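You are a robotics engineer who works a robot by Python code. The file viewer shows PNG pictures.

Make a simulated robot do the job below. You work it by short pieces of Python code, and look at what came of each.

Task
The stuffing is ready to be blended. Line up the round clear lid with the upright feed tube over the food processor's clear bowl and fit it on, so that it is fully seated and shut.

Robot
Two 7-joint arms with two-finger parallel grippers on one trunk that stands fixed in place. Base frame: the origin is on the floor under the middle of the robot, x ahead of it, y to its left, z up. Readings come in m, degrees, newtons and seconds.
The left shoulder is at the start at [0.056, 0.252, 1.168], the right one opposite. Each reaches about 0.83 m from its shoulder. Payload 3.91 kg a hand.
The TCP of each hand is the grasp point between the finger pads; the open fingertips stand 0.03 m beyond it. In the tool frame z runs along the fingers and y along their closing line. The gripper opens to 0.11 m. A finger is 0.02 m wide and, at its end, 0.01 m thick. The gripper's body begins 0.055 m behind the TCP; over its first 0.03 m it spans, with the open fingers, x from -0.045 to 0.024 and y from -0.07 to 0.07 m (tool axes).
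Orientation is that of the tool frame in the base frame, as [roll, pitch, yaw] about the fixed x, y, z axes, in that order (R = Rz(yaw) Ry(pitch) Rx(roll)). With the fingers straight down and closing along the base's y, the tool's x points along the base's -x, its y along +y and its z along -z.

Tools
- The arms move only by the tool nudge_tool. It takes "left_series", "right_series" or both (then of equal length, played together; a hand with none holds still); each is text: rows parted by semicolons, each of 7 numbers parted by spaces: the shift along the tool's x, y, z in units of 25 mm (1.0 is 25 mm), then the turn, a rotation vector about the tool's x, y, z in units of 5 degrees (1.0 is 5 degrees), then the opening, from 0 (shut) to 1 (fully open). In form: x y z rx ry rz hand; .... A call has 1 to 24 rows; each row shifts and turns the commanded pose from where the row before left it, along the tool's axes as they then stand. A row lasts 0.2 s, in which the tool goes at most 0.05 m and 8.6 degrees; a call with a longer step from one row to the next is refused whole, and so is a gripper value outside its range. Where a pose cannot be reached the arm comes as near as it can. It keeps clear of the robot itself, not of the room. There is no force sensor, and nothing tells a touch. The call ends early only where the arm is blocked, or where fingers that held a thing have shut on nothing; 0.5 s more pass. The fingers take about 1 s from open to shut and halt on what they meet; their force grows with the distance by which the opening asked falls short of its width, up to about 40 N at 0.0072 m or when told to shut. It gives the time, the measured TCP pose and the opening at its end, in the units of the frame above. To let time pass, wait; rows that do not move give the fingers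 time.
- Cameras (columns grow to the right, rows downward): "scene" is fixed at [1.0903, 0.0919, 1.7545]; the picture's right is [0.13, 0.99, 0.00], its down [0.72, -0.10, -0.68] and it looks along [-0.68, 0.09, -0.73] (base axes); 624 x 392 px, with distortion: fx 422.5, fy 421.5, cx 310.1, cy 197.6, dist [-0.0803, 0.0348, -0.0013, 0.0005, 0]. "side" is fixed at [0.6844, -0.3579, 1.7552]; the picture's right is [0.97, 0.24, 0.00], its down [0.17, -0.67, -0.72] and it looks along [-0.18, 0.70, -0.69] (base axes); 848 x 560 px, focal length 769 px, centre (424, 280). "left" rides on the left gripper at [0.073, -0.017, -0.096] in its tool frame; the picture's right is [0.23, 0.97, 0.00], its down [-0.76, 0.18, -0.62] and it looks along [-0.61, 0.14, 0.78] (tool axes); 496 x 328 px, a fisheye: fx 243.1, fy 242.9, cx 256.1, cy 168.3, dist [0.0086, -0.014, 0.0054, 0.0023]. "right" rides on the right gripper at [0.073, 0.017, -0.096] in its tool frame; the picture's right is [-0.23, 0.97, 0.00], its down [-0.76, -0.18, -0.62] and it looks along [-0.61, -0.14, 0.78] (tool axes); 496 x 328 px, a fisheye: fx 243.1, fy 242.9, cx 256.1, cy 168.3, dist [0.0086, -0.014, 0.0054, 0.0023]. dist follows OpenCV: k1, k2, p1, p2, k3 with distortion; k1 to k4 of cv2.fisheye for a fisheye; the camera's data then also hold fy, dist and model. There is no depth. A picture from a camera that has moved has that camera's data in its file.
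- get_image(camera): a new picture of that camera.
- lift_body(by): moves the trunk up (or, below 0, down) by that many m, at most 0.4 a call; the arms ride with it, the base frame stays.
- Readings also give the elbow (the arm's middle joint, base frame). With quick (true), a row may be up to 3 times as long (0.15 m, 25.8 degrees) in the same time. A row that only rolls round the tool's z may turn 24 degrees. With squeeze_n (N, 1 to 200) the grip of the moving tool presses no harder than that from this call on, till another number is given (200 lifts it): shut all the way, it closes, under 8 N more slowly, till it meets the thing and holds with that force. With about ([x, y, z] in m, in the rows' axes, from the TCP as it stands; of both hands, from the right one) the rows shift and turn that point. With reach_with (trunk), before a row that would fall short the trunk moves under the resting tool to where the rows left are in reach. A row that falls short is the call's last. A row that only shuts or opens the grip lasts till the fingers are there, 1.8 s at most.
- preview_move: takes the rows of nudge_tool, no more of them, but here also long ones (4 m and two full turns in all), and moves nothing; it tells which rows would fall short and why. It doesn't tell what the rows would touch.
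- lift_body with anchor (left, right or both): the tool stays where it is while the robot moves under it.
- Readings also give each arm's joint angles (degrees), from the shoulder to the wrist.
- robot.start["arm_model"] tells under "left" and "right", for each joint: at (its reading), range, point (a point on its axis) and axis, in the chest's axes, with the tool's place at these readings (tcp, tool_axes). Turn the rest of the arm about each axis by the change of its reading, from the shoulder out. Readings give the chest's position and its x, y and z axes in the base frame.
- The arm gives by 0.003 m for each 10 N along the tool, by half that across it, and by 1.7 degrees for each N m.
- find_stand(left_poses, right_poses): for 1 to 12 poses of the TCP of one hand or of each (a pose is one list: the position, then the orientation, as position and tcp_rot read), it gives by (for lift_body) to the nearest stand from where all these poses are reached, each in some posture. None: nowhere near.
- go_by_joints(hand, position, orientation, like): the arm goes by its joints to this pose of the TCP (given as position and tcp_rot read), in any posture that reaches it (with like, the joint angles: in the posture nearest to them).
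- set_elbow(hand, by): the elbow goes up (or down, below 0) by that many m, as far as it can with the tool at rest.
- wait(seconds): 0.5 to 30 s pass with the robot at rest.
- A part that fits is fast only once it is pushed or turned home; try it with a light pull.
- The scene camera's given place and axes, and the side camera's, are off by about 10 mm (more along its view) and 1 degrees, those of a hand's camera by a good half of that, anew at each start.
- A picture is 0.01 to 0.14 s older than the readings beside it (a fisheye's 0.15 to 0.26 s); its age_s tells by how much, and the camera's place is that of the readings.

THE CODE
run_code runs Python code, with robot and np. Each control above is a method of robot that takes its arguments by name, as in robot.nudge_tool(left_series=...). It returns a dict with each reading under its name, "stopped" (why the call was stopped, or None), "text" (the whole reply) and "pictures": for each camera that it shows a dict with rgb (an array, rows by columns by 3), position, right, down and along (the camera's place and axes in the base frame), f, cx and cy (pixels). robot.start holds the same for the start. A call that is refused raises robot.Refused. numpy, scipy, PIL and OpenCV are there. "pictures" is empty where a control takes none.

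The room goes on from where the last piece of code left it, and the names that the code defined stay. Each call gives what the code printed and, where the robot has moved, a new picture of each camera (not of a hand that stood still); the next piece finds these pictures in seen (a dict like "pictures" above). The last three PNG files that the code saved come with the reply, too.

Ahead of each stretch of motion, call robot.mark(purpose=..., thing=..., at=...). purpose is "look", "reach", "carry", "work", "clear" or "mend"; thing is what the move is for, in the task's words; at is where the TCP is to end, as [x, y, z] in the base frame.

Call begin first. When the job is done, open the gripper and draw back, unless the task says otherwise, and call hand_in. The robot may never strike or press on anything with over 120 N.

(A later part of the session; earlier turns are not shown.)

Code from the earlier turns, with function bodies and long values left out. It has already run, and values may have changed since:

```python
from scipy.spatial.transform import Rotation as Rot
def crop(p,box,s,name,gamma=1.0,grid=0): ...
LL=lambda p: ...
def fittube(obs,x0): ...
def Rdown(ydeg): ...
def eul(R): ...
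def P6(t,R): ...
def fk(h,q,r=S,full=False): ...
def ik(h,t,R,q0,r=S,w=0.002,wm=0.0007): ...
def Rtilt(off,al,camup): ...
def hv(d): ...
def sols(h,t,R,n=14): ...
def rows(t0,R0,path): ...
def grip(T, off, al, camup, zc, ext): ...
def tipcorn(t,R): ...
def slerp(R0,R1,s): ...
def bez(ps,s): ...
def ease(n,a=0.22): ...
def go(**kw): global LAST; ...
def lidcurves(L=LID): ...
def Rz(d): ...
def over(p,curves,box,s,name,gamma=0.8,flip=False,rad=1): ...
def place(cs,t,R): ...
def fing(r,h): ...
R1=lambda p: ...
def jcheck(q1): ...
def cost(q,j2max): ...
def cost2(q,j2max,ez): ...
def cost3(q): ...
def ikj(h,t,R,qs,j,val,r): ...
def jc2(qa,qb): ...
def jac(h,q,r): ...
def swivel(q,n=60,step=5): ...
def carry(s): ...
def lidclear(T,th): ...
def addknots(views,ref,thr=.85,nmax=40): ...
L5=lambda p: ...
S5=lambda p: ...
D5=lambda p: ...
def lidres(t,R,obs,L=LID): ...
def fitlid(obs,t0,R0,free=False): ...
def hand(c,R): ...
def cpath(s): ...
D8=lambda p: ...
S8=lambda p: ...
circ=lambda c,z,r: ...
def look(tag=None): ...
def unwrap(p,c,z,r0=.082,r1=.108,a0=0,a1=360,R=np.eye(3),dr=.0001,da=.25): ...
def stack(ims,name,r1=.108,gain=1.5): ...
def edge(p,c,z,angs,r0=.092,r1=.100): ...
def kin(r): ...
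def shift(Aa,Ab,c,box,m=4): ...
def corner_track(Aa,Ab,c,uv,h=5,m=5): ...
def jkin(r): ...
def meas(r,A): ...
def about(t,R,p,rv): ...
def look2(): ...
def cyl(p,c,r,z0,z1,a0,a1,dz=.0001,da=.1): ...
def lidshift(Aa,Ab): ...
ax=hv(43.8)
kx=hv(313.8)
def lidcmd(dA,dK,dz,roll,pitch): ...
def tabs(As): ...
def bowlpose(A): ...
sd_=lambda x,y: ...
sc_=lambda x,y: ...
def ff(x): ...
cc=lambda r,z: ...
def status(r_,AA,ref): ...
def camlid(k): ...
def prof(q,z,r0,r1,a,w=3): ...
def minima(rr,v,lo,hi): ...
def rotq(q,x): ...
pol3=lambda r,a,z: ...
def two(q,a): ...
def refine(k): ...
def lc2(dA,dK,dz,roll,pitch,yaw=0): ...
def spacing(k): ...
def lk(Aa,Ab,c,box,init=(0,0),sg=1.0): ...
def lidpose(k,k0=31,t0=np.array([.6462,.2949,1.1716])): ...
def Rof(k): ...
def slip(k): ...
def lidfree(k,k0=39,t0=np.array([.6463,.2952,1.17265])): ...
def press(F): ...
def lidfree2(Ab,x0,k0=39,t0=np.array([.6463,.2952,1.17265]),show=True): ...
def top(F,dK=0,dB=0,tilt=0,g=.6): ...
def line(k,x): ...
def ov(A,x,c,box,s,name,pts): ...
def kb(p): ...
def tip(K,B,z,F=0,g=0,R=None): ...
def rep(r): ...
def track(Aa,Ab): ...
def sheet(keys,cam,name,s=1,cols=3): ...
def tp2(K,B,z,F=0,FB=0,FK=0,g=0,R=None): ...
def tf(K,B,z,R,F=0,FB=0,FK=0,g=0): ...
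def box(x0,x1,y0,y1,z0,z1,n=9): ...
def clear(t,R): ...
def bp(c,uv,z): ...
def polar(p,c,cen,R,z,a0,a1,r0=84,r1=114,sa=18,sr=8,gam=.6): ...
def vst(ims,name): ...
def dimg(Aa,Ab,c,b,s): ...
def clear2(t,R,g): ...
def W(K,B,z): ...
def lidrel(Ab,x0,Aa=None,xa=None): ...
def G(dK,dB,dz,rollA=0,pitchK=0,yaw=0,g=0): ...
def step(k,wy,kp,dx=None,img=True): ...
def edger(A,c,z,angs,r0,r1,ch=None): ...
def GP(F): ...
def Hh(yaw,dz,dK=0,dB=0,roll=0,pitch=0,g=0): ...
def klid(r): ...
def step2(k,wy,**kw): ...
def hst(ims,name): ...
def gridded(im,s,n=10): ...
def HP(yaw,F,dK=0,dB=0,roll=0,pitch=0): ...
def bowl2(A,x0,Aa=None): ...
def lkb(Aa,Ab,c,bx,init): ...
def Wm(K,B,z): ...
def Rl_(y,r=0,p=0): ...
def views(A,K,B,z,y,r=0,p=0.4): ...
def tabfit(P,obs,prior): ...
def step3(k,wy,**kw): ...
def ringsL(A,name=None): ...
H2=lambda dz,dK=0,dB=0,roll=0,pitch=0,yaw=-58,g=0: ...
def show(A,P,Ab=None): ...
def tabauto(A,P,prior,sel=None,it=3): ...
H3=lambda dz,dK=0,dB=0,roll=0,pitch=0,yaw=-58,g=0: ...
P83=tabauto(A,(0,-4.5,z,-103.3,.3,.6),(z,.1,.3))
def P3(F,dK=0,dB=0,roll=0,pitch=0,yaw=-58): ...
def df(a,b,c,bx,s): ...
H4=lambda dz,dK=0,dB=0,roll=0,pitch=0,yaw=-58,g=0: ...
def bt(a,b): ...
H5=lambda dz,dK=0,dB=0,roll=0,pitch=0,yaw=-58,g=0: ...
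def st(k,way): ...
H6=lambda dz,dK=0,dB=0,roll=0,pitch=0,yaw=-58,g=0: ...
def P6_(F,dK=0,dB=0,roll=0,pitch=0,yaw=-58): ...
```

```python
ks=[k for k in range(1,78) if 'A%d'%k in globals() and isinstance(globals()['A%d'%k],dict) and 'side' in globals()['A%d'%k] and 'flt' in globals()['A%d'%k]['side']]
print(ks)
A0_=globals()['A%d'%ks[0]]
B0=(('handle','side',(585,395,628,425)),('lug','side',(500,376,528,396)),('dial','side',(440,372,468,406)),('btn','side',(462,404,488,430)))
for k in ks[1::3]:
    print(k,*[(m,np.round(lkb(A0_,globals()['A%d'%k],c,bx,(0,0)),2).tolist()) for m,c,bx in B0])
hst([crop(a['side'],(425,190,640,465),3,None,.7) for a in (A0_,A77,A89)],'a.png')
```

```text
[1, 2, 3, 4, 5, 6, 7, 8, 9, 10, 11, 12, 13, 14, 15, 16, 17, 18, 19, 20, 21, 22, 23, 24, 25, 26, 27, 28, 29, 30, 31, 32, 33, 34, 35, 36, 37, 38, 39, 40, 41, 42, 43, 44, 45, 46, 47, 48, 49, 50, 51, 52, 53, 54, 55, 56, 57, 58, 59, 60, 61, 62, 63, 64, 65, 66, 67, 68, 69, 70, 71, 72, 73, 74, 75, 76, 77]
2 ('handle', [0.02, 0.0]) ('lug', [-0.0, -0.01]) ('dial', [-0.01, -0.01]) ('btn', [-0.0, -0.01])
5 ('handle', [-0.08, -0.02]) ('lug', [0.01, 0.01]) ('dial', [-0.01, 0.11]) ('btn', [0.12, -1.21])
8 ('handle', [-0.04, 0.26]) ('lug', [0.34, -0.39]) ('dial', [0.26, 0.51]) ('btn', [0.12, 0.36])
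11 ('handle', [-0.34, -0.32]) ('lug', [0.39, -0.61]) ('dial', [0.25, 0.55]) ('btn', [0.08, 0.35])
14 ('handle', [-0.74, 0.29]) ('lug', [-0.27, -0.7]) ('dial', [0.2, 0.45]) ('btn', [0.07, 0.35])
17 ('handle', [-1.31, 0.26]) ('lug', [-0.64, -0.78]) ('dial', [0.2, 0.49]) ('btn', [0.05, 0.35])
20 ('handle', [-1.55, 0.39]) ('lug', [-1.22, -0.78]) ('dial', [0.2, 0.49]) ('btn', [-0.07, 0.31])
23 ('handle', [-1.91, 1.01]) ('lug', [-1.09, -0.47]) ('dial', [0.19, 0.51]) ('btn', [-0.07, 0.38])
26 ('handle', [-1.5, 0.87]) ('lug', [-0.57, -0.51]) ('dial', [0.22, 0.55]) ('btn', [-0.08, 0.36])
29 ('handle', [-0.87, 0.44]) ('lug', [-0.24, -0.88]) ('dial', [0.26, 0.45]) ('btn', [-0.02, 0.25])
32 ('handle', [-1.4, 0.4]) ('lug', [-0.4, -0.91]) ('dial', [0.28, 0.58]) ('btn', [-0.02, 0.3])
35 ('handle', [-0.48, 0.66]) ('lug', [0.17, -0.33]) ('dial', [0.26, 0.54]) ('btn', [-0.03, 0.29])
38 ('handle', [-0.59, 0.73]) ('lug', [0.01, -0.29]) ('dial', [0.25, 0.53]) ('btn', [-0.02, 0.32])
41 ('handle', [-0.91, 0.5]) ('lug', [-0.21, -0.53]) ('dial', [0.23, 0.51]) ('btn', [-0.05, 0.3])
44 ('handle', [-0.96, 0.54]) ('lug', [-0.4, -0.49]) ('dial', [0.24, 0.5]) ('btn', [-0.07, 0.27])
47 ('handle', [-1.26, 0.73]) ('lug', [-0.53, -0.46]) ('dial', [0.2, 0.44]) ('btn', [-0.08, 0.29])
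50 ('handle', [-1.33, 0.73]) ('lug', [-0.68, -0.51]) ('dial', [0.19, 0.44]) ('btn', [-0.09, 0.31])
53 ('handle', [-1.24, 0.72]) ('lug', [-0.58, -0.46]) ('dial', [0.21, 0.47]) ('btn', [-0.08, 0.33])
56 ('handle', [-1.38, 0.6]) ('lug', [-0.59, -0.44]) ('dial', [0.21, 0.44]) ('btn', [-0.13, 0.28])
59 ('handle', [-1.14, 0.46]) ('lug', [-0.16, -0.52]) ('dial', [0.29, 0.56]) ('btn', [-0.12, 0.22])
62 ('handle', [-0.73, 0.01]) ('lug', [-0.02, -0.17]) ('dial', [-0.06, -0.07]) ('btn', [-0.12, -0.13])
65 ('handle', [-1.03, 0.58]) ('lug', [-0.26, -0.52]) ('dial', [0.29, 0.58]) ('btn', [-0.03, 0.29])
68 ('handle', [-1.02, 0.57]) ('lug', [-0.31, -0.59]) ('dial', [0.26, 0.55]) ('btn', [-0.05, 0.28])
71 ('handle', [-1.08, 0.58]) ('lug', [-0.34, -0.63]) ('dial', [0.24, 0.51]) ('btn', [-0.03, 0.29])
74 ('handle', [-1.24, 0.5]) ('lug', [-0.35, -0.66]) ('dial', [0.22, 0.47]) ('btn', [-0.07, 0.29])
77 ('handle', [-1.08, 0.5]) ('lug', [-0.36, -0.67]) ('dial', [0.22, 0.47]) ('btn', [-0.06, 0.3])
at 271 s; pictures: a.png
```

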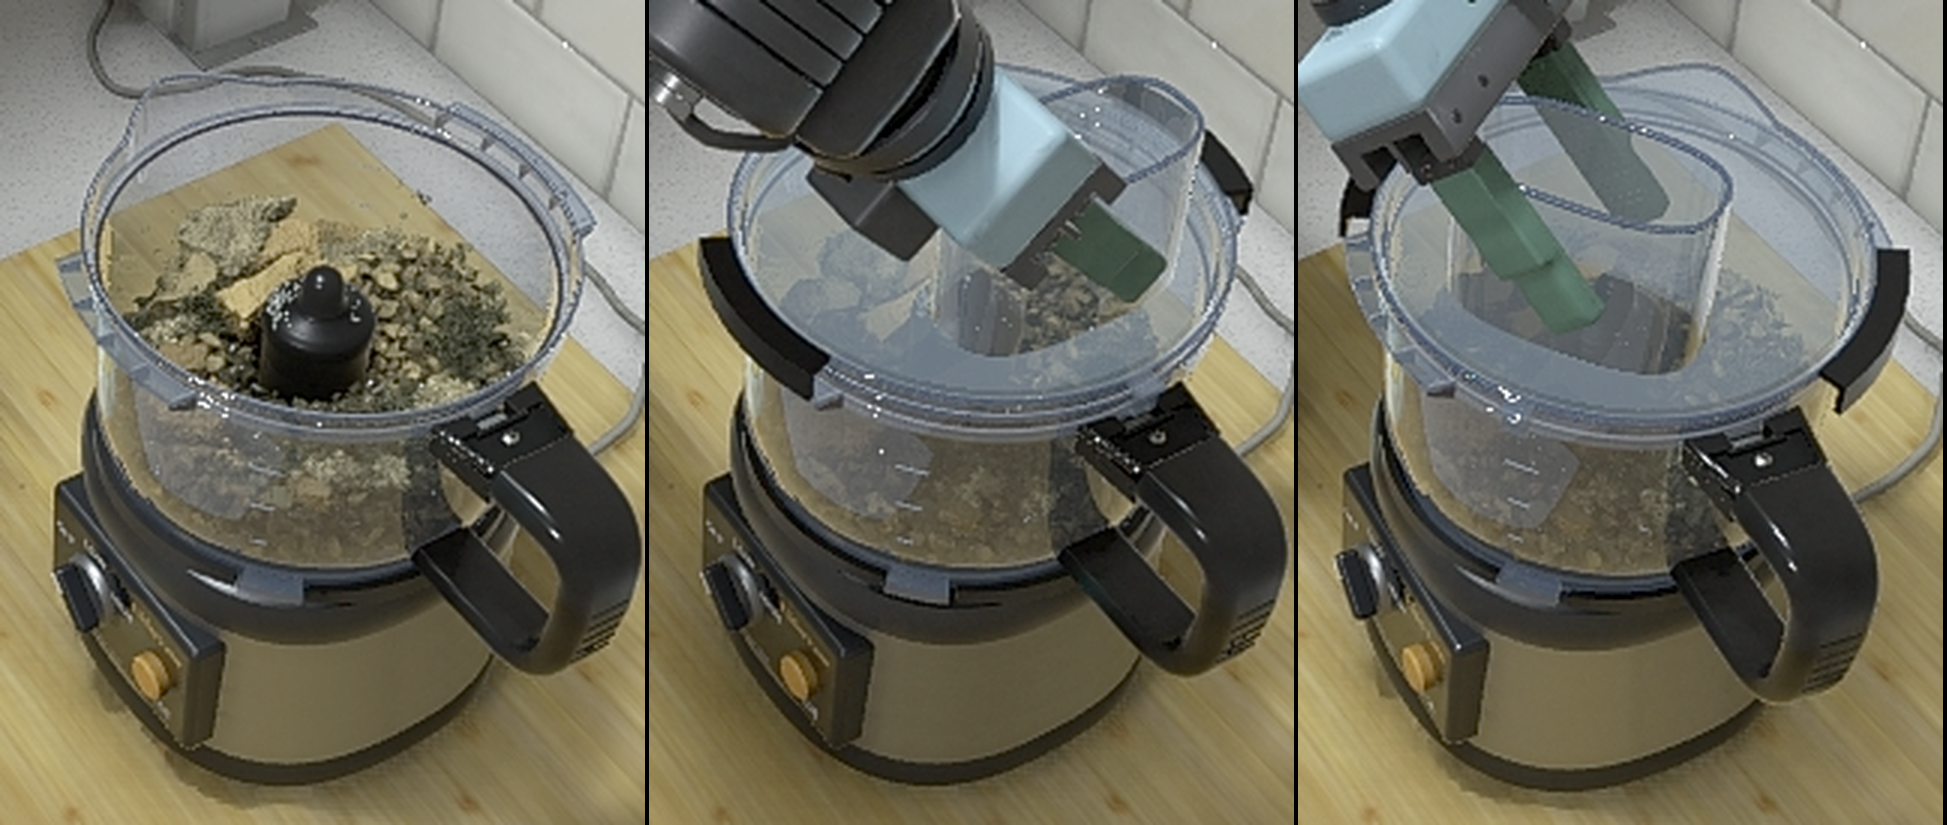

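```python
def T(yaw,dz,dK=0,dB=0,roll=0,pitch=0,g=0):
    s=(yaw+58)/48.5; return Hh(yaw,dz,4.6-2.8*s+dK,-5.1+2.8*s+dB,.2*(1-s)+roll,.4*(1-s)+pitch,g)
robot.mark(purpose='work',thing='round clear lid',at=[float(v) for v in T(-55,-.8)[0]])
A=st(90,[T(-58,-.8),T(-57.2,-.8),T(-56.1,-.8),T(-55,-.8),T(-55,-.8)])
hst([df(a,b,'side',(425,190,640,465),3) for a,b in((A89,A90),(A88,A90))]+[df(A89,A90,'left',(160,0,375,275),3)],'a.png')
```

```text
time: 271.7 None tcp [  22.4  -47.7 1218. ] cmd [  22.6  -47.3 1217.4] rot err [-0.08 -0.24  0.12] w 0.0516
  kin K,B,z [ 3.1  -5.8  -2.35] rpy [   0.25    0.47 -100.86]
  kin K,B,z [ 4.4  -3.3  -3.45] rpy [   0.26    0.43 -100.94]
bowl: ('handle', [1.89, -0.44]) ('lug', [0.94, 0.16]) ('screw', [1.3, -0.32]) ('knob', [0.86, 1.59]) ('handle', [0.95, 1.02])
K,B,z,yaw,roll,pitch [  -0.22   -4.13 1166.71 -100.05    0.35    0.85] rms 0.49
[(84, [12.4, 4.2, 0.1]), (92, [12.6, 4.5, 0.4]), (115, [13.0, 5.0, 0.6]), (135, [13.5, 5.4, 1.4, -11.6]), (150, [13.8, 6.0, 2.0, -3.4]), (165, [14.9, 6.6, 2.8]), (180, [7.6, 3.5]), (190, [8.4, 4.4])]
('handle', [1.6, -0.58]) ('htop', [1.05, -0.69]) ('lug', [0.83, -0.03]) ('dial', [-0.02, -0.03]) ('btn', [-0.0, 0.02]) ('foot', [-0.06, -0.02]) ('board', [0.0, -0.0]) ('handle', [1.06, 0.83]) ('foot', [0.03, -0.0])
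at 272 s; pictures: scene, left, side, a.png
```

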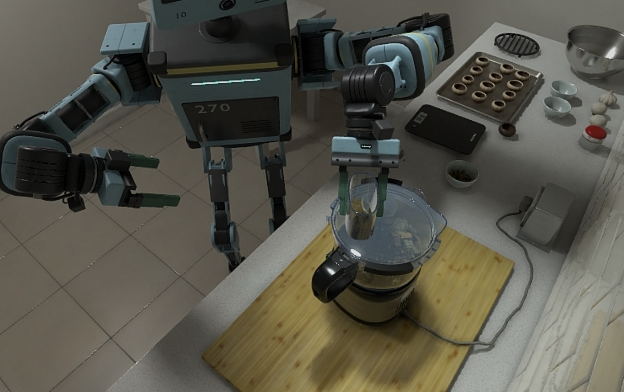

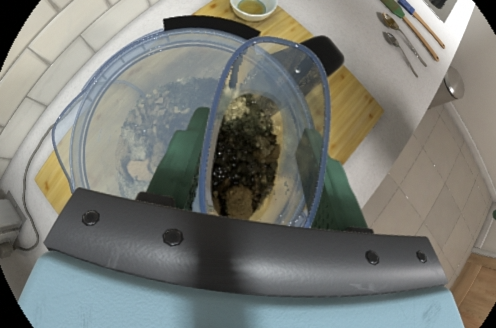

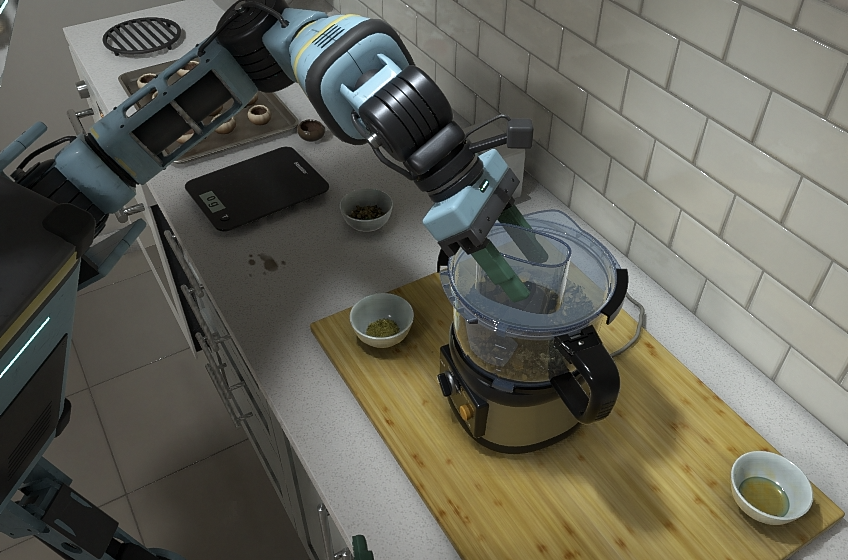

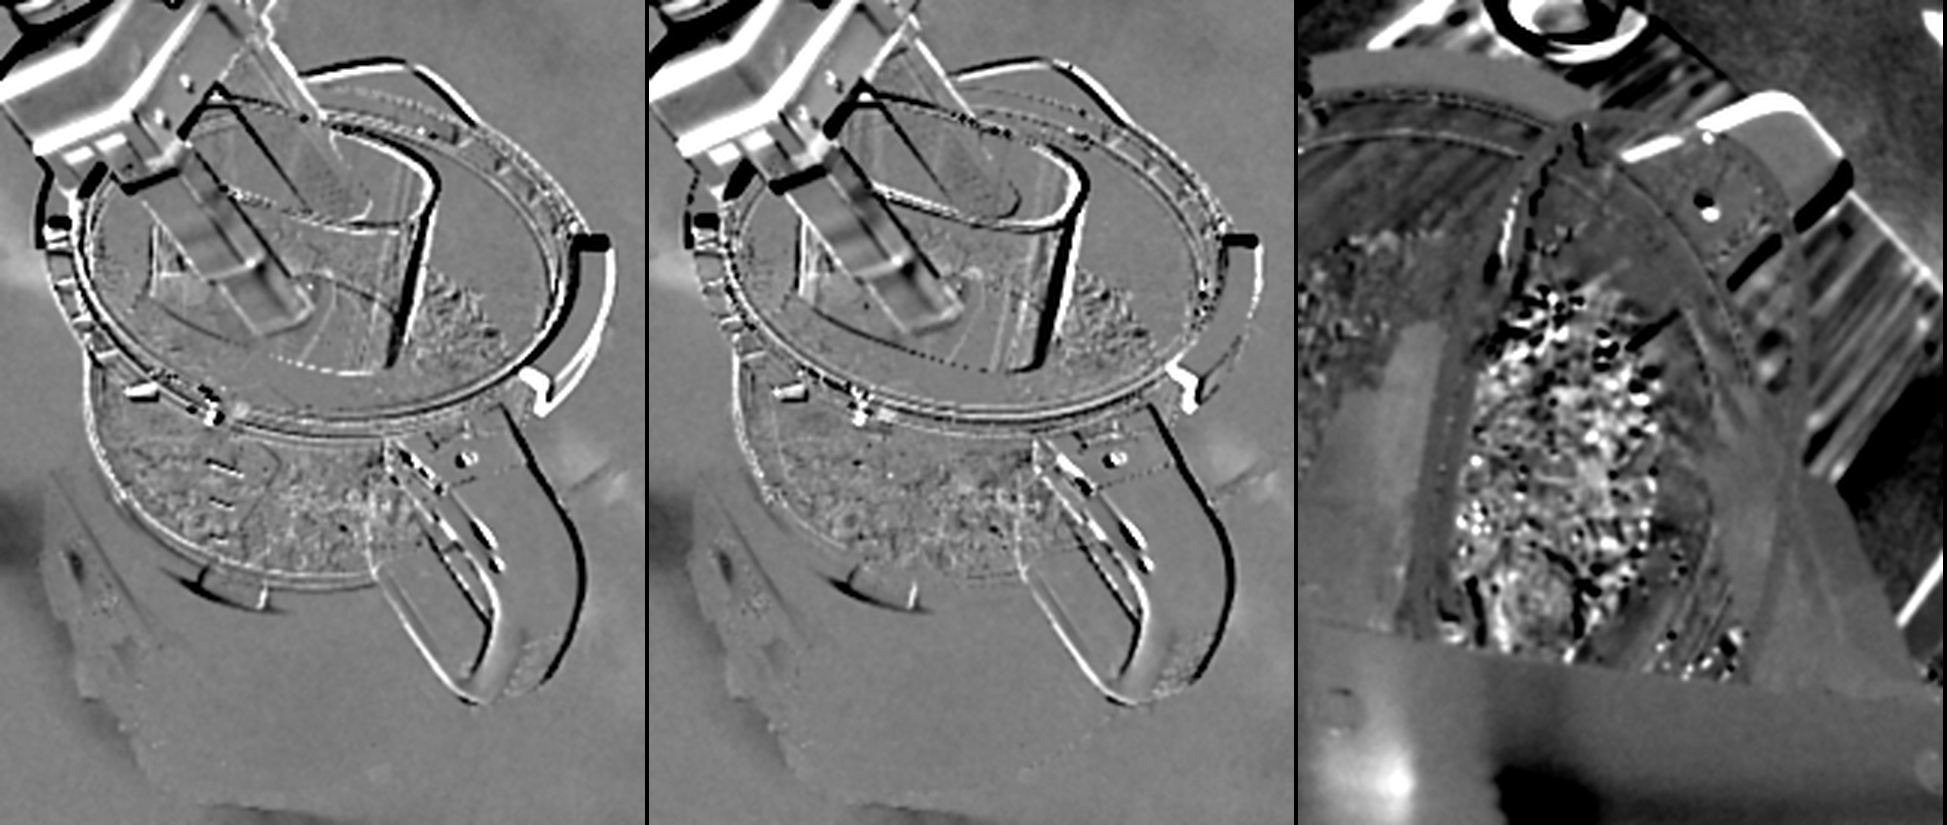

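```python
robot.mark(purpose='work',thing='round clear lid',at=[float(v) for v in T(-46,-.8)[0]])
A=step3(91,[T(y,-.8) for y in np.linspace(-55,-46,9)[1:]]+[T(-46,-.8)]); ringsL(A); bt(A90,A)
hst([df(A90,A,'side',(425,190,640,465),3),crop(A['side'],(425,190,640,465),3,None,.7),crop(A['scene'],(300,150,461,356),4,None,.7)],'b.png')
vst(views(A,0,-4.1,1166.5,-91),'a.png')
```

```text
time: 273.8 None tcp [  29.4  -45.4 1217.7] cmd [  28.4  -43.3 1217.4] rot err [-0.04 -0.29 -0.54] w 0.0516
  kin K,B,z [ 4.3  -6.7  -2.75] rpy [  0.25   0.4  -92.52]
  kin K,B,z [ 4.4  -4.   -4.65] rpy [  0.12   0.4  -92.63]
bowl: ('handle', [6.98, -2.83]) ('lug', [3.32, 0.7]) ('screw', [4.53, -1.87]) ('knob', [1.15, 0.81]) ('handle', [3.71, 3.38])
[(84, [12.0, 4.1, -0.2]), (92, [12.1, 4.5, 0.0]), (115, [12.9, 4.9, 0.6, -5.6]), (135, [13.0, 5.4, 1.4, -6.2]), (150, [14.0, 6.0, 2.0, -6.1]), (165, [14.9, 6.8, 2.8, -11.0]), (180, [7.6, 3.5]), (190, [8.4, 4.5])]
('handle', [4.74, -2.07]) ('htop', [3.48, -1.6]) ('lug', [2.18, 0.86]) ('dial', [0.01, -0.05]) ('btn', [0.06, 0.18]) ('foot', [-0.02, -0.04]) ('board', [0.01, -0.0]) ('handle', [2.76, 2.38]) ('foot', [0.02, 0.01])
at 274 s; pictures: scene, left, side, b.png, a.png
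```

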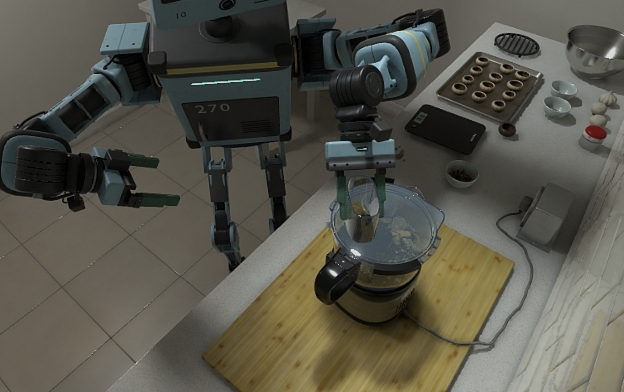

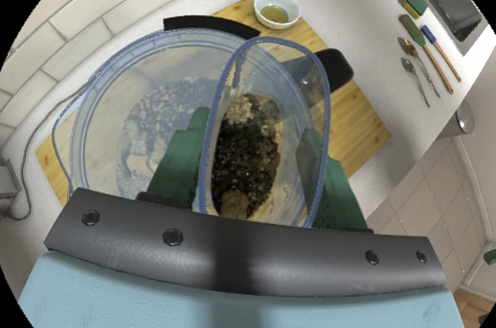

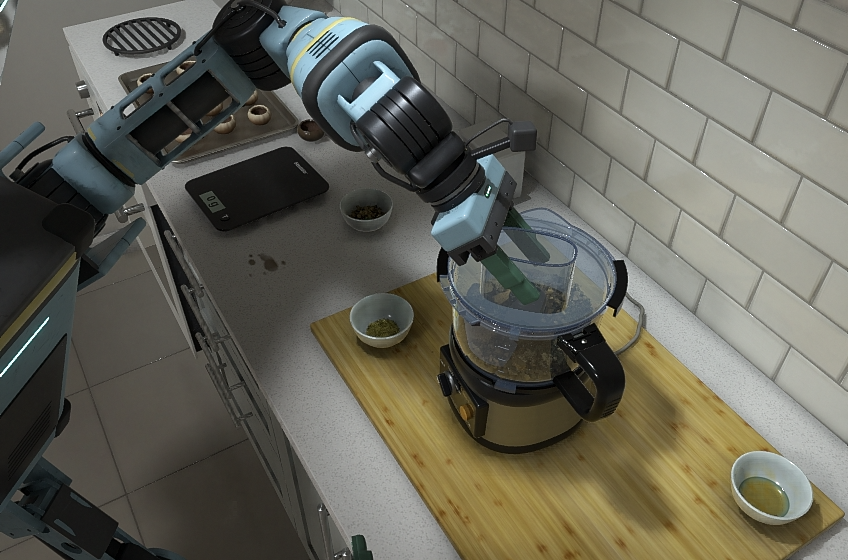

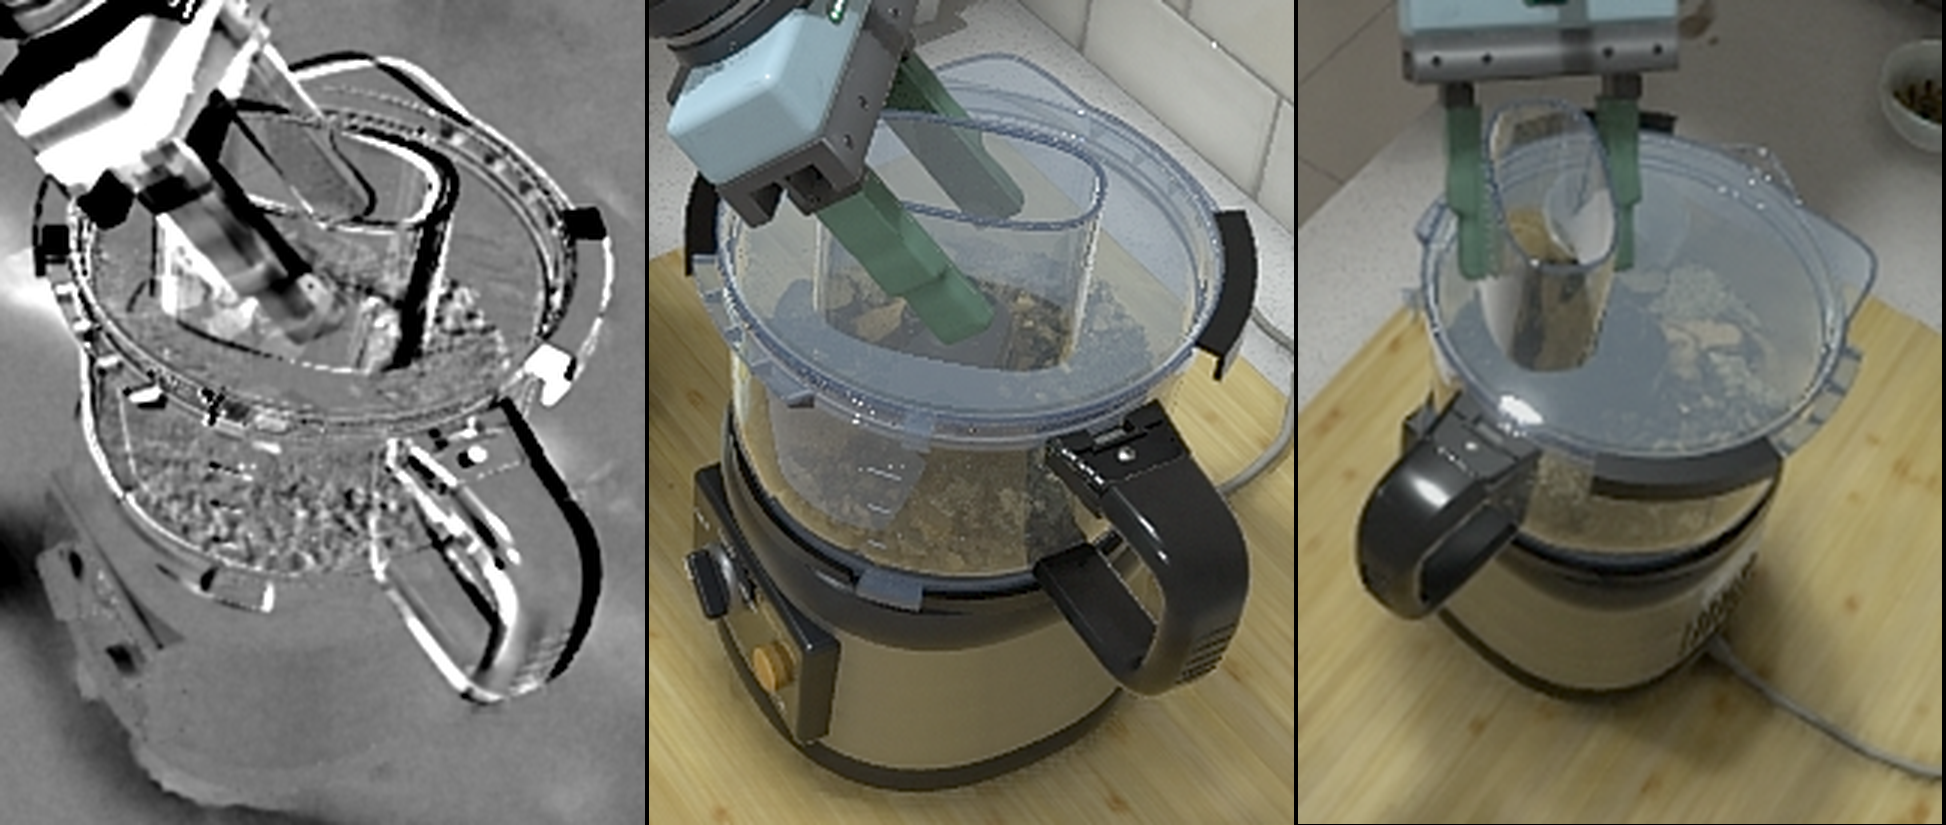

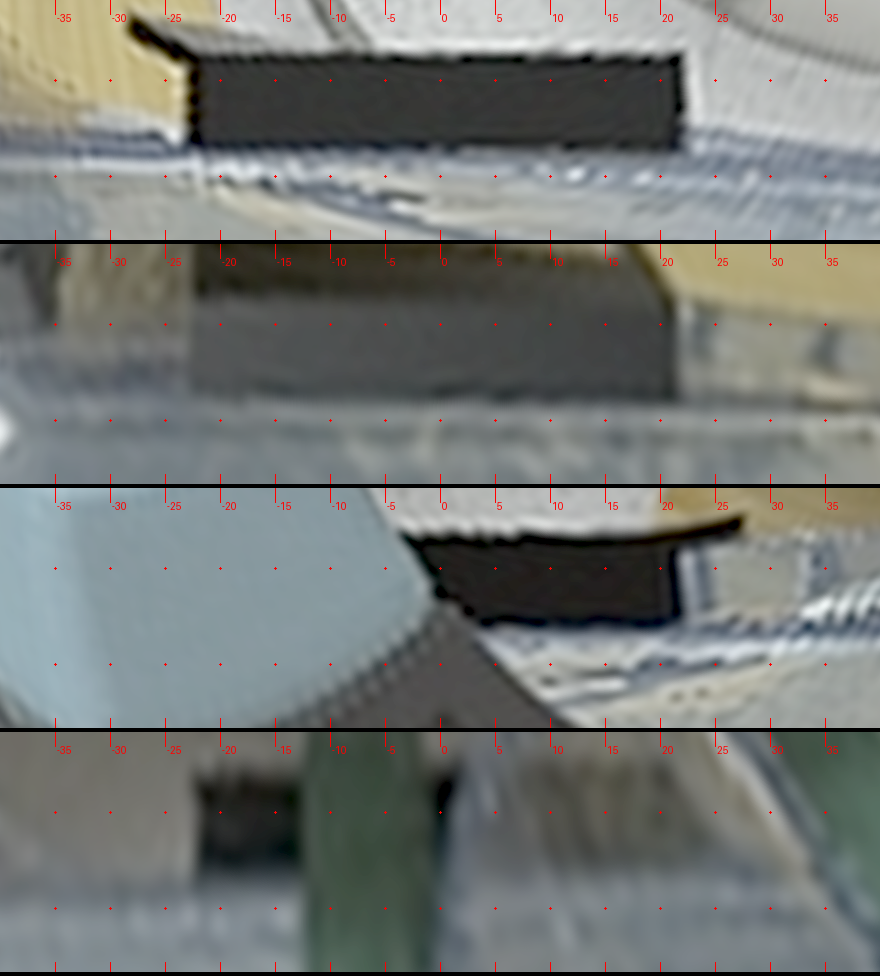

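```python
robot.mark(purpose='work',thing='round clear lid',at=[float(v) for v in T(-40,-.8)[0]])
A=step3(92,[T(y,-.8,.1*i,.1*i) for i,y in enumerate(np.linspace(-46,-40,7)[1:])]+[T(-40,-.8,.5,.5)]); ringsL(A); bt(A91,A)
hst([df(A91,A,'side',(425,190,640,465),3),crop(A['side'],(425,190,640,465),3,None,.7),crop(A['scene'],(300,150,461,356),4,None,.7)],'b.png')
vst(views(A,0,-4.1,1166.5,-85.5),'a.png')
```

```text
time: 275.7 None tcp [  33.   -41.1 1217.8] cmd [  32.5  -39.6 1217.5] rot err [-0.12 -0.23 -0.98] w 0.0516
  kin K,B,z [ 4.3  -5.3  -2.75] rpy [  0.15   0.24 -86.96]
  kin K,B,z [ 5.9  -2.6  -3.95] rpy [  0.1    0.18 -87.06]
bowl: ('handle', [18.82, -5.69]) ('lug', [11.75, 2.13]) ('screw', [-0.89, -0.69]) ('knob', [-11.35, -6.57]) ('handle', [10.26, 9.64])
[(84, [11.8, 4.0, -0.4, -11.4]), (92, [12.1, 4.2, -0.1]), (115, [12.6, 4.6, 0.5, -4.5]), (135, [13.0, 5.2, 1.0]), (150, [13.8, 5.9, 1.8]), (165, [14.6, 6.6, 2.5]), (180, [15.4, 7.6, 3.5, -7.0]), (190, [8.4, 4.4, -7.4])]
('handle', [11.95, -3.7]) ('htop', [8.08, -6.87]) ('lug', [8.06, 2.07]) ('dial', [3.65, 5.64]) ('btn', [7.02, 5.54]) ('foot', [2.02, 1.34]) ('board', [-0.01, -0.01]) ('handle', [6.49, 6.34]) ('foot', [0.86, 0.94])
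at 276 s; pictures: scene, left, side, b.png, a.png
```

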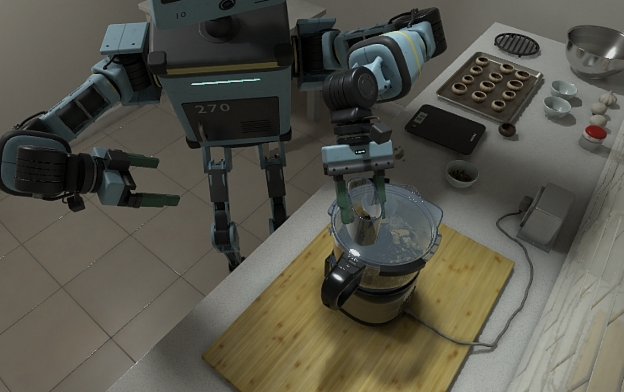

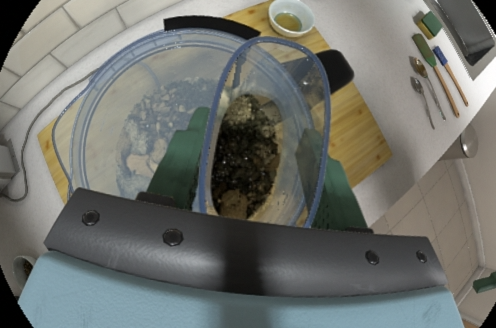

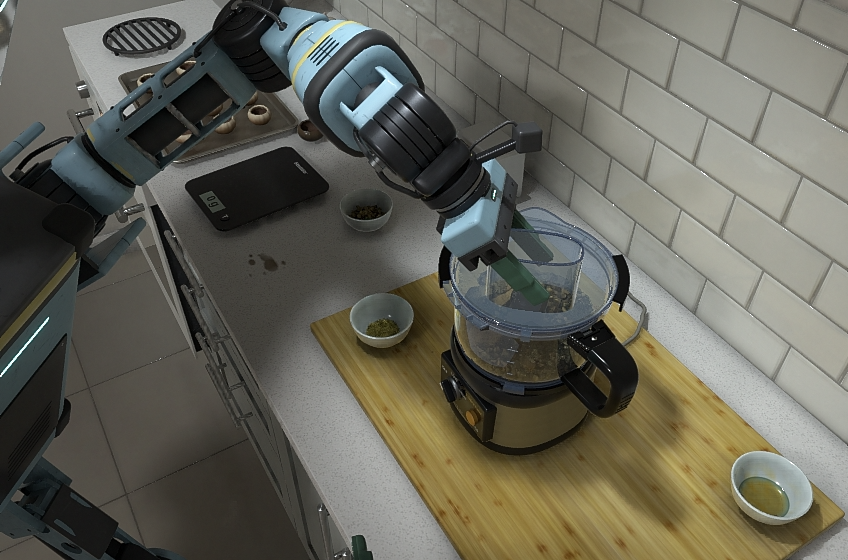

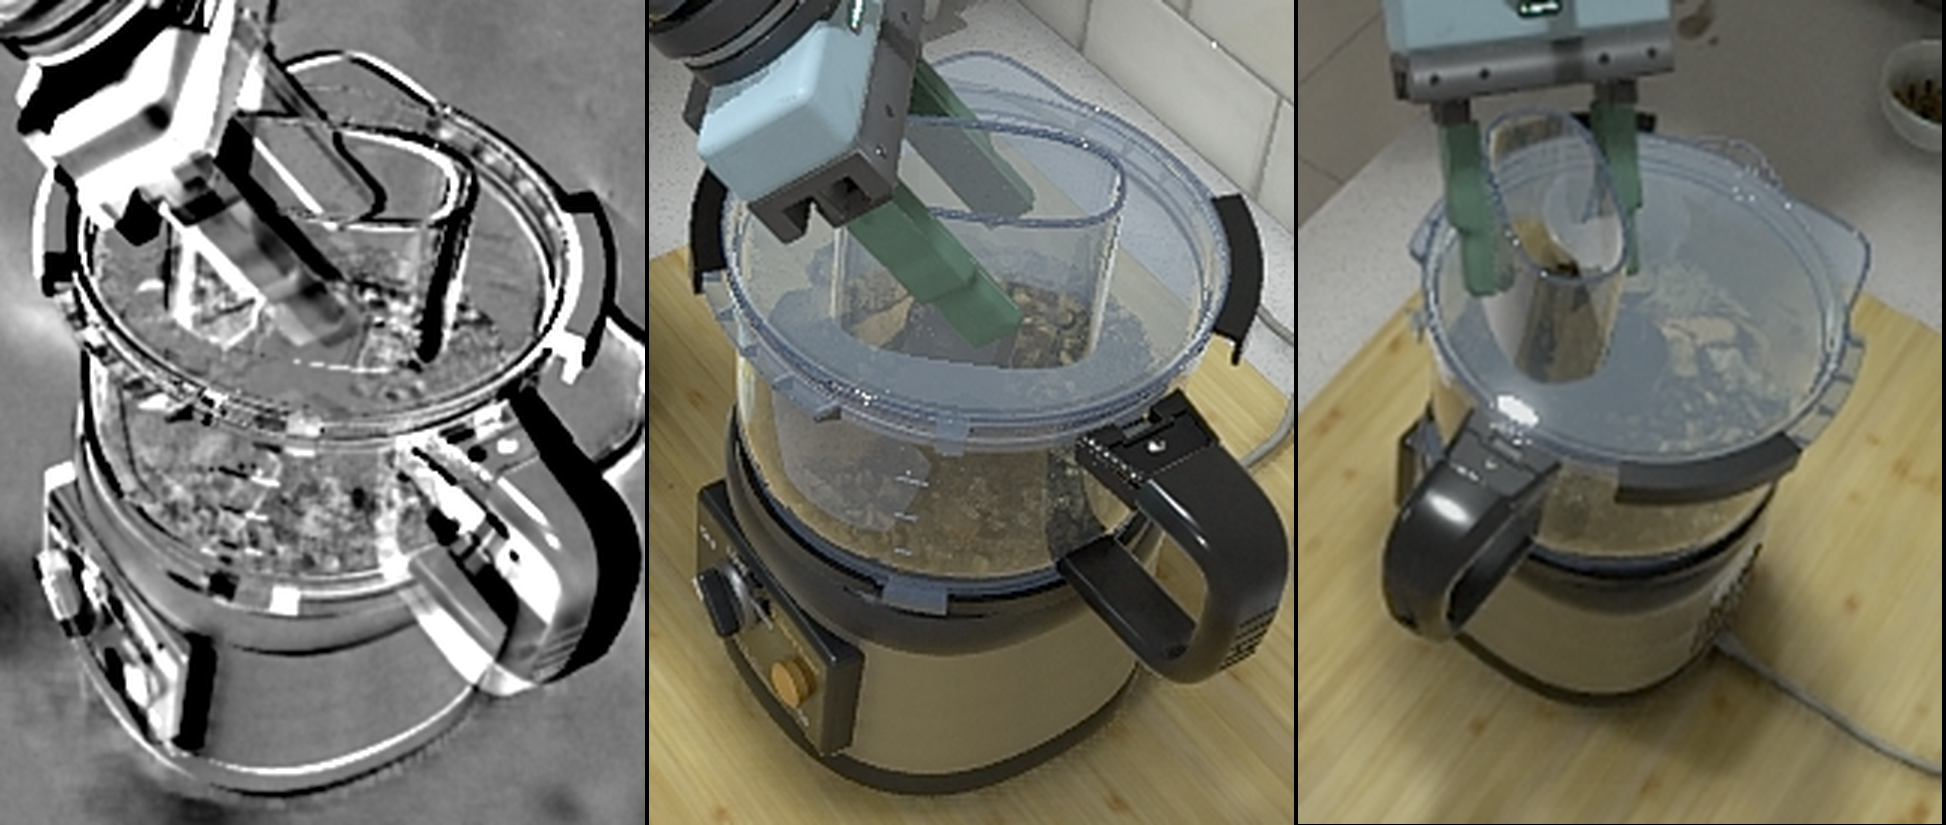

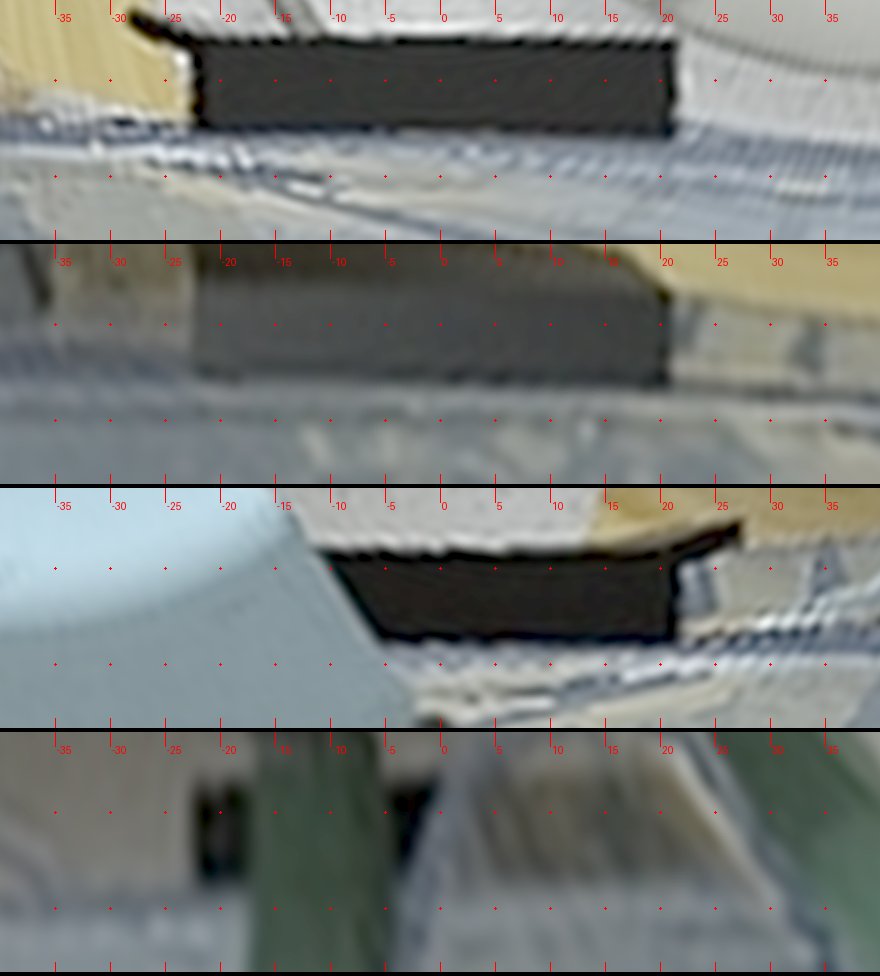

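```python
def desc(k,x):
    R=Rot.from_euler('xyz',x[3:],degrees=True).as_matrix(); R0=Rot.from_euler('xyz',[0,.4,-46.2],degrees=True).as_matrix(); n=R[:,2]-R0[:,2]
    tk,tb=n@kx,n@ax; z=x[2]-1172.65
    print(k,'K,B',kb(x[:3]/1000)[:2],'z %.1f  downK %.2f downB %.2f yaw %.1f | key %.1f spout %.1f A %.1f B %.1f low %.1f'%(z,np.degrees(tk),np.degrees(tb),x[5],z-96*tk,z+96*tk,z+104*tb,z-104*tb,z-95*np.hypot(tk,tb)),end=' ')
    r=globals().get('r%d'%k)
    if isinstance(r,dict): print('tcp',kb(np.array(r['left_position'])),'w',r['left_gripper_width'],'chest',r['chest position'][0],r['text'].split('\n')[0])
    else: print()
for k in range(30,80):
    x=globals().get('x%d'%k)
    if isinstance(x,np.ndarray) and x.shape==(6,): desc(k,x)
    else: print(k,'-')
```

```text
30 -
31 -
32 -
33 -
34 -
35 -
36 -
37 -
38 -
39 K,B [0. 0.] z 0.0  downK -0.33 downB -0.06 yaw -45.9 | key 0.6 spout -0.6 A -0.1 B 0.1 low -0.6 tcp [  45.6  -12.  1242.5] w 0.0516 chest 0.0377 time: 120.7
40 -
41 -
42 -
43 -
44 -
45 -
46 -
47 -
48 -
49 -
50 -
51 -
52 -
53 K,B [1.  0.1] z 0.2  downK 2.59 downB 0.46 yaw -46.8 | key -4.1 spout 4.6 A 1.1 B -0.6 low -4.1 tcp [  45.9  -12.3 1244.1] w 0.0655 chest 0.0368 time: 165.7
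54 K,B [1.  0.1] z 0.3  downK 2.62 downB 0.46 yaw -46.8 | key -4.1 spout 4.6 A 1.1 B -0.6 low -4.2 
55 K,B [0.9 0.1] z -0.0  downK 1.90 downB 0.29 yaw -46.8 | key -3.2 spout 3.1 A 0.5 B -0.6 low -3.2 tcp [  45.8  -21.1 1202.2] w 0.0656 chest 0.0364 time: 167.7
56 K,B [1.2 0.1] z 0.2  downK 3.13 downB 0.47 yaw -46.7 | key -5.1 spout 5.4 A 1.0 B -0.7 low -5.1 tcp [  34.8  -78.1 1202.6] w 0.0003 chest 0.0359 time: 174.1
57 K,B [1.1 0.3] z 0.1  downK 3.52 downB 0.54 yaw -46.7 | key -5.8 spout 6.0 A 1.1 B -0.8 low -5.8 tcp [  34.7  -78.3 1202.1] w 0.0003 chest 0.0353 time: 176.2
58 K,B [1.  0.4] z 0.0  downK 3.46 downB 0.58 yaw -46.6 | key -5.8 spout 5.8 A 1.1 B -1.0 low -5.8 tcp [  34.9  -78.2 1202.2] w 0.0003 chest 0.0355 time: 179.2
59 K,B [0.9 0.7] z -0.0  downK 3.42 downB 0.61 yaw -46.3 | key -5.8 spout 5.7 A 1.1 B -1.1 low -5.8 tcp [  35.2  -77.8 1202.1] w 0.0003 chest 0.0356 time: 189.2
60 K,B [-0.   0.9] z -2.1  downK 0.22 downB 1.21 yaw -46.4 | key -2.5 spout -1.7 A 0.1 B -4.3 low -4.1 tcp [  -2.6  -83.7 1202.3] w 0.0003 chest 0.0364 time: 191.6
61 K,B [-0.2  1. ] z -3.1  downK -0.08 downB 1.67 yaw -46.3 | key -3.0 spout -3.3 A -0.1 B -6.2 low -5.9 tcp [ -11.9   66.9 1198.1] w 0.0003 chest 0.0364 time: 195.4
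62 K,B [-0.2  0.9] z -3.1  downK -0.08 downB 1.66 yaw -46.3 | key -2.9 spout -3.2 A -0.1 B -6.1 low -5.8 tcp [ -11.9   66.7 1198. ] w 0.0003 chest 0.038 time: 197.2
63 K,B [-0.1  0.7] z -2.0  downK 0.12 downB 1.11 yaw -46.3 | key -2.2 spout -1.8 A 0.0 B -4.0 low -3.9 tcp [  -9.9  117.8 1188.7] w 0.0003 chest 0.0383 time: 199.5
64 K,B [-0.1  0.8] z -2.4  downK -0.12 downB 1.19 yaw -46.4 | key -2.2 spout -2.6 A -0.2 B -4.6 low -4.4 tcp [  -9.5  113.2 1186.9] w 0.0003 chest 0.0382 time: 200.8
65 K,B [0.2 0.6] z -2.0  downK 0.03 downB 1.14 yaw -46.3 | key -2.0 spout -1.9 A 0.1 B -4.0 low -3.8 tcp [  44.4   -7.2 1219.7] w 0.0613 chest 0.0382 time: 204.9
66 K,B [0.1 0.5] z -1.9  downK -0.26 downB 1.23 yaw -46.2 | key -1.4 spout -2.3 A 0.4 B -4.1 low -4.0 tcp [  46.1   -7.  1219.5] w 0.0518 chest 0.0384 time: 206.8
67 K,B [-0.1  0.4] z -1.8  downK -0.49 downB 1.23 yaw -46.2 | key -1.0 spout -2.6 A 0.4 B -4.0 low -4.0 tcp [  45.1   -7.9 1220.7] w 0.0518 chest 0.0383 time: 207.7
68 K,B [-0.   0.5] z -1.8  downK -0.42 downB 1.28 yaw -46.2 | key -1.1 spout -2.5 A 0.6 B -4.1 low -4.0 tcp [  45.3   -7.5 1220.5] w 0.0518 chest 0.0381 time: 208.1
69 K,B [0.  0.5] z -1.7  downK -0.43 downB 1.28 yaw -46.2 | key -1.0 spout -2.5 A 0.6 B -4.1 low -4.0 tcp [  45.3   -7.5 1220.6] w 0.0518 chest 0.0381 time: 209.1
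70 K,B [0.  0.5] z 1.1  downK -0.38 downB 1.00 yaw -46.2 | key 1.7 spout 0.4 A 2.9 B -0.7 low -0.7 tcp [  45.2   -7.2 1222.1] w 0.0518 chest 0.0378 time: 210.0
71 K,B [-0.7 -0.1] z 2.2  downK -0.16 downB -0.53 yaw -46.2 | key 2.4 spout 1.9 A 1.2 B 3.1 low 1.3 tcp [  45.3   -9.2 1223.6] w 0.0518 chest 0.0378 time: 215.7
72 K,B [-0.9 -0.1] z 0.2  downK -0.01 downB -0.10 yaw -46.4 | key 0.3 spout 0.2 A 0.1 B 0.4 low 0.1 tcp [  45.4   -9.6 1222.1] w 0.0518 chest 0.0379 time: 221.0
73 K,B [-0.8 -0.2] z 0.1  downK 0.08 downB -0.05 yaw -46.4 | key -0.0 spout 0.2 A -0.0 B 0.2 low -0.1 tcp [  45.5   -9.6 1221.7] w 0.0518 chest 0.0374 time: 222.5
74 K,B [-0.9 -0.4] z 0.8  downK -1.82 downB -0.20 yaw -46.6 | key 3.9 spout -2.2 A 0.5 B 1.2 low -2.2 tcp [  42.    -9.5 1221.9] w 0.0518 chest 0.0371 time: 223.8
75 K,B [-0.6 -0.1] z 1.8  downK -0.16 downB 0.42 yaw -45.9 | key 2.1 spout 1.6 A 2.6 B 1.1 low 1.1 tcp [  44.2   -8.5 1223.8] w 0.0518 chest 0.0377 time: 225.1
76 K,B [-0.5 -0.3] z 8.2  downK -0.01 downB 0.05 yaw -45.9 | key 8.2 spout 8.2 A 8.3 B 8.1 low 8.1 tcp [  44.8   -8.3 1228.4] w 0.0518 chest 0.0375 time: 230.9
77 K,B [-0.5  0.2] z 0.0  downK -0.01 downB -0.00 yaw -46.0 | key 0.1 spout 0.0 A 0.0 B 0.0 low 0.0 tcp [  47.1   -7.1 1220.6] w 0.0517 chest 0.0355 time: 232.9
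78 K,B [ 1.5 -2.4] z -0.6  downK -0.56 downB 0.05 yaw -60.3 | key 0.4 spout -1.5 A -0.5 B -0.7 low -1.5 tcp [  43.4  -21.9 1222.3] w 0.0516 chest 0.0367 time: 237.1
79 K,B [ 1.9 -2.1] z -0.9  downK -0.00 downB -0.10 yaw -60.6 | key -0.9 spout -0.9 A -1.1 B -0.8 low -1.1 tcp [  43.9  -22.6 1221.3] w 0.0516 chest 0.0351 time: 242.2
at 276 s; pictures: none, as the robot has not moved
```

```python
U=lambda yaw,dz,dK=0,dB=0,roll=0,pitch=0,g=0:T(yaw,dz,1.2+dK,-.3+dB,roll,pitch,g)
robot.mark(purpose='mend',thing='round clear lid',at=[float(v) for v in U(-47,0)[0]])
way=[T(y,-.8+.8*s,.5+.7*s,.5-.8*s) for y,s in zip(np.linspace(-40,-47,6)[1:],(.5,1,1,1,1))]+[U(-47,0),U(-47,0,g=.57)]
A=step3(93,way); ringsL(A); 
sel2=[(0,'o',0),(0,'o',17),(0,'i',-17),(0,'i',0),(0,'i',17),(0,'e',-1),(0,'e',1),(1,'i',-15),(1,'i',15),(1,'o',-12),(1,'o',8),(1,'e',1),(2,'o',12),(2,'i',16),(2,'i',8),(2,'e',1),(3,'o',-18),(3,'i',-18),(3,'e',-1)]
P91=tabauto(A91,(0,-4.5,1166.5,-91.3,.3,.6),(1166.5,.1,.3),sel2)
P93=tabauto(A,(1.5,-4,1167,-91.5,.3,.6),(1167,.1,.3),sel2)
vst(views(A,*P93),'a.png'); hst([crop(a['side'],(425,190,640,465),3,None,.7) for a in (A91,A92,A)],'b.png')
vst([crop(a['right'],(55,150,205,185),11,None,.7).rotate(180) for a in (A88,A89,A90,A91,A)],'c.png')
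```

```text
time: 278.2 None tcp [  29.7  -43.4 1218.3] cmd [  29.   -44.1 1218.2] rot err [ 0.09 -0.39 -0.01] w 0.0625
  kin K,B,z [ 4.9  -4.5  -1.95] rpy [  0.35   0.55 -92.99]
  kin K,B,z [ 5.5  -3.6  -3.25] rpy [  0.26   0.57 -92.91]
bowl: ('handle', [18.31, -5.55]) ('lug', [11.76, 1.95]) ('screw', [-1.99, -0.77]) ('knob', [-0.1, 0.87]) ('handle', [10.01, 9.68])
[(84, [11.2, 3.6, -0.9]), (92, [11.4, 3.8, -0.6]), (115, [11.9, 4.0, -0.1, -7.5]), (135, [12.1, 4.4, 0.4, -7.6]), (150, [12.8, 5.0, 0.9, -6.8]), (165, [13.5, 5.8, 1.6, -11.5]), (180, [14.6, 6.5, 2.6]), (190, [15.1, 7.4, 3.2, -5.6])]
K,B,z,yaw,roll,pitch [  -0.15   -5.   1166.73  -91.65    0.37    0.98] rms 0.62
K,B,z,yaw,roll,pitch [   1.35   -3.73 1166.48  -92.35    0.49    1.01] rms 0.55
at 278 s; pictures: scene, left, side, a.png, b.png, c.png
```

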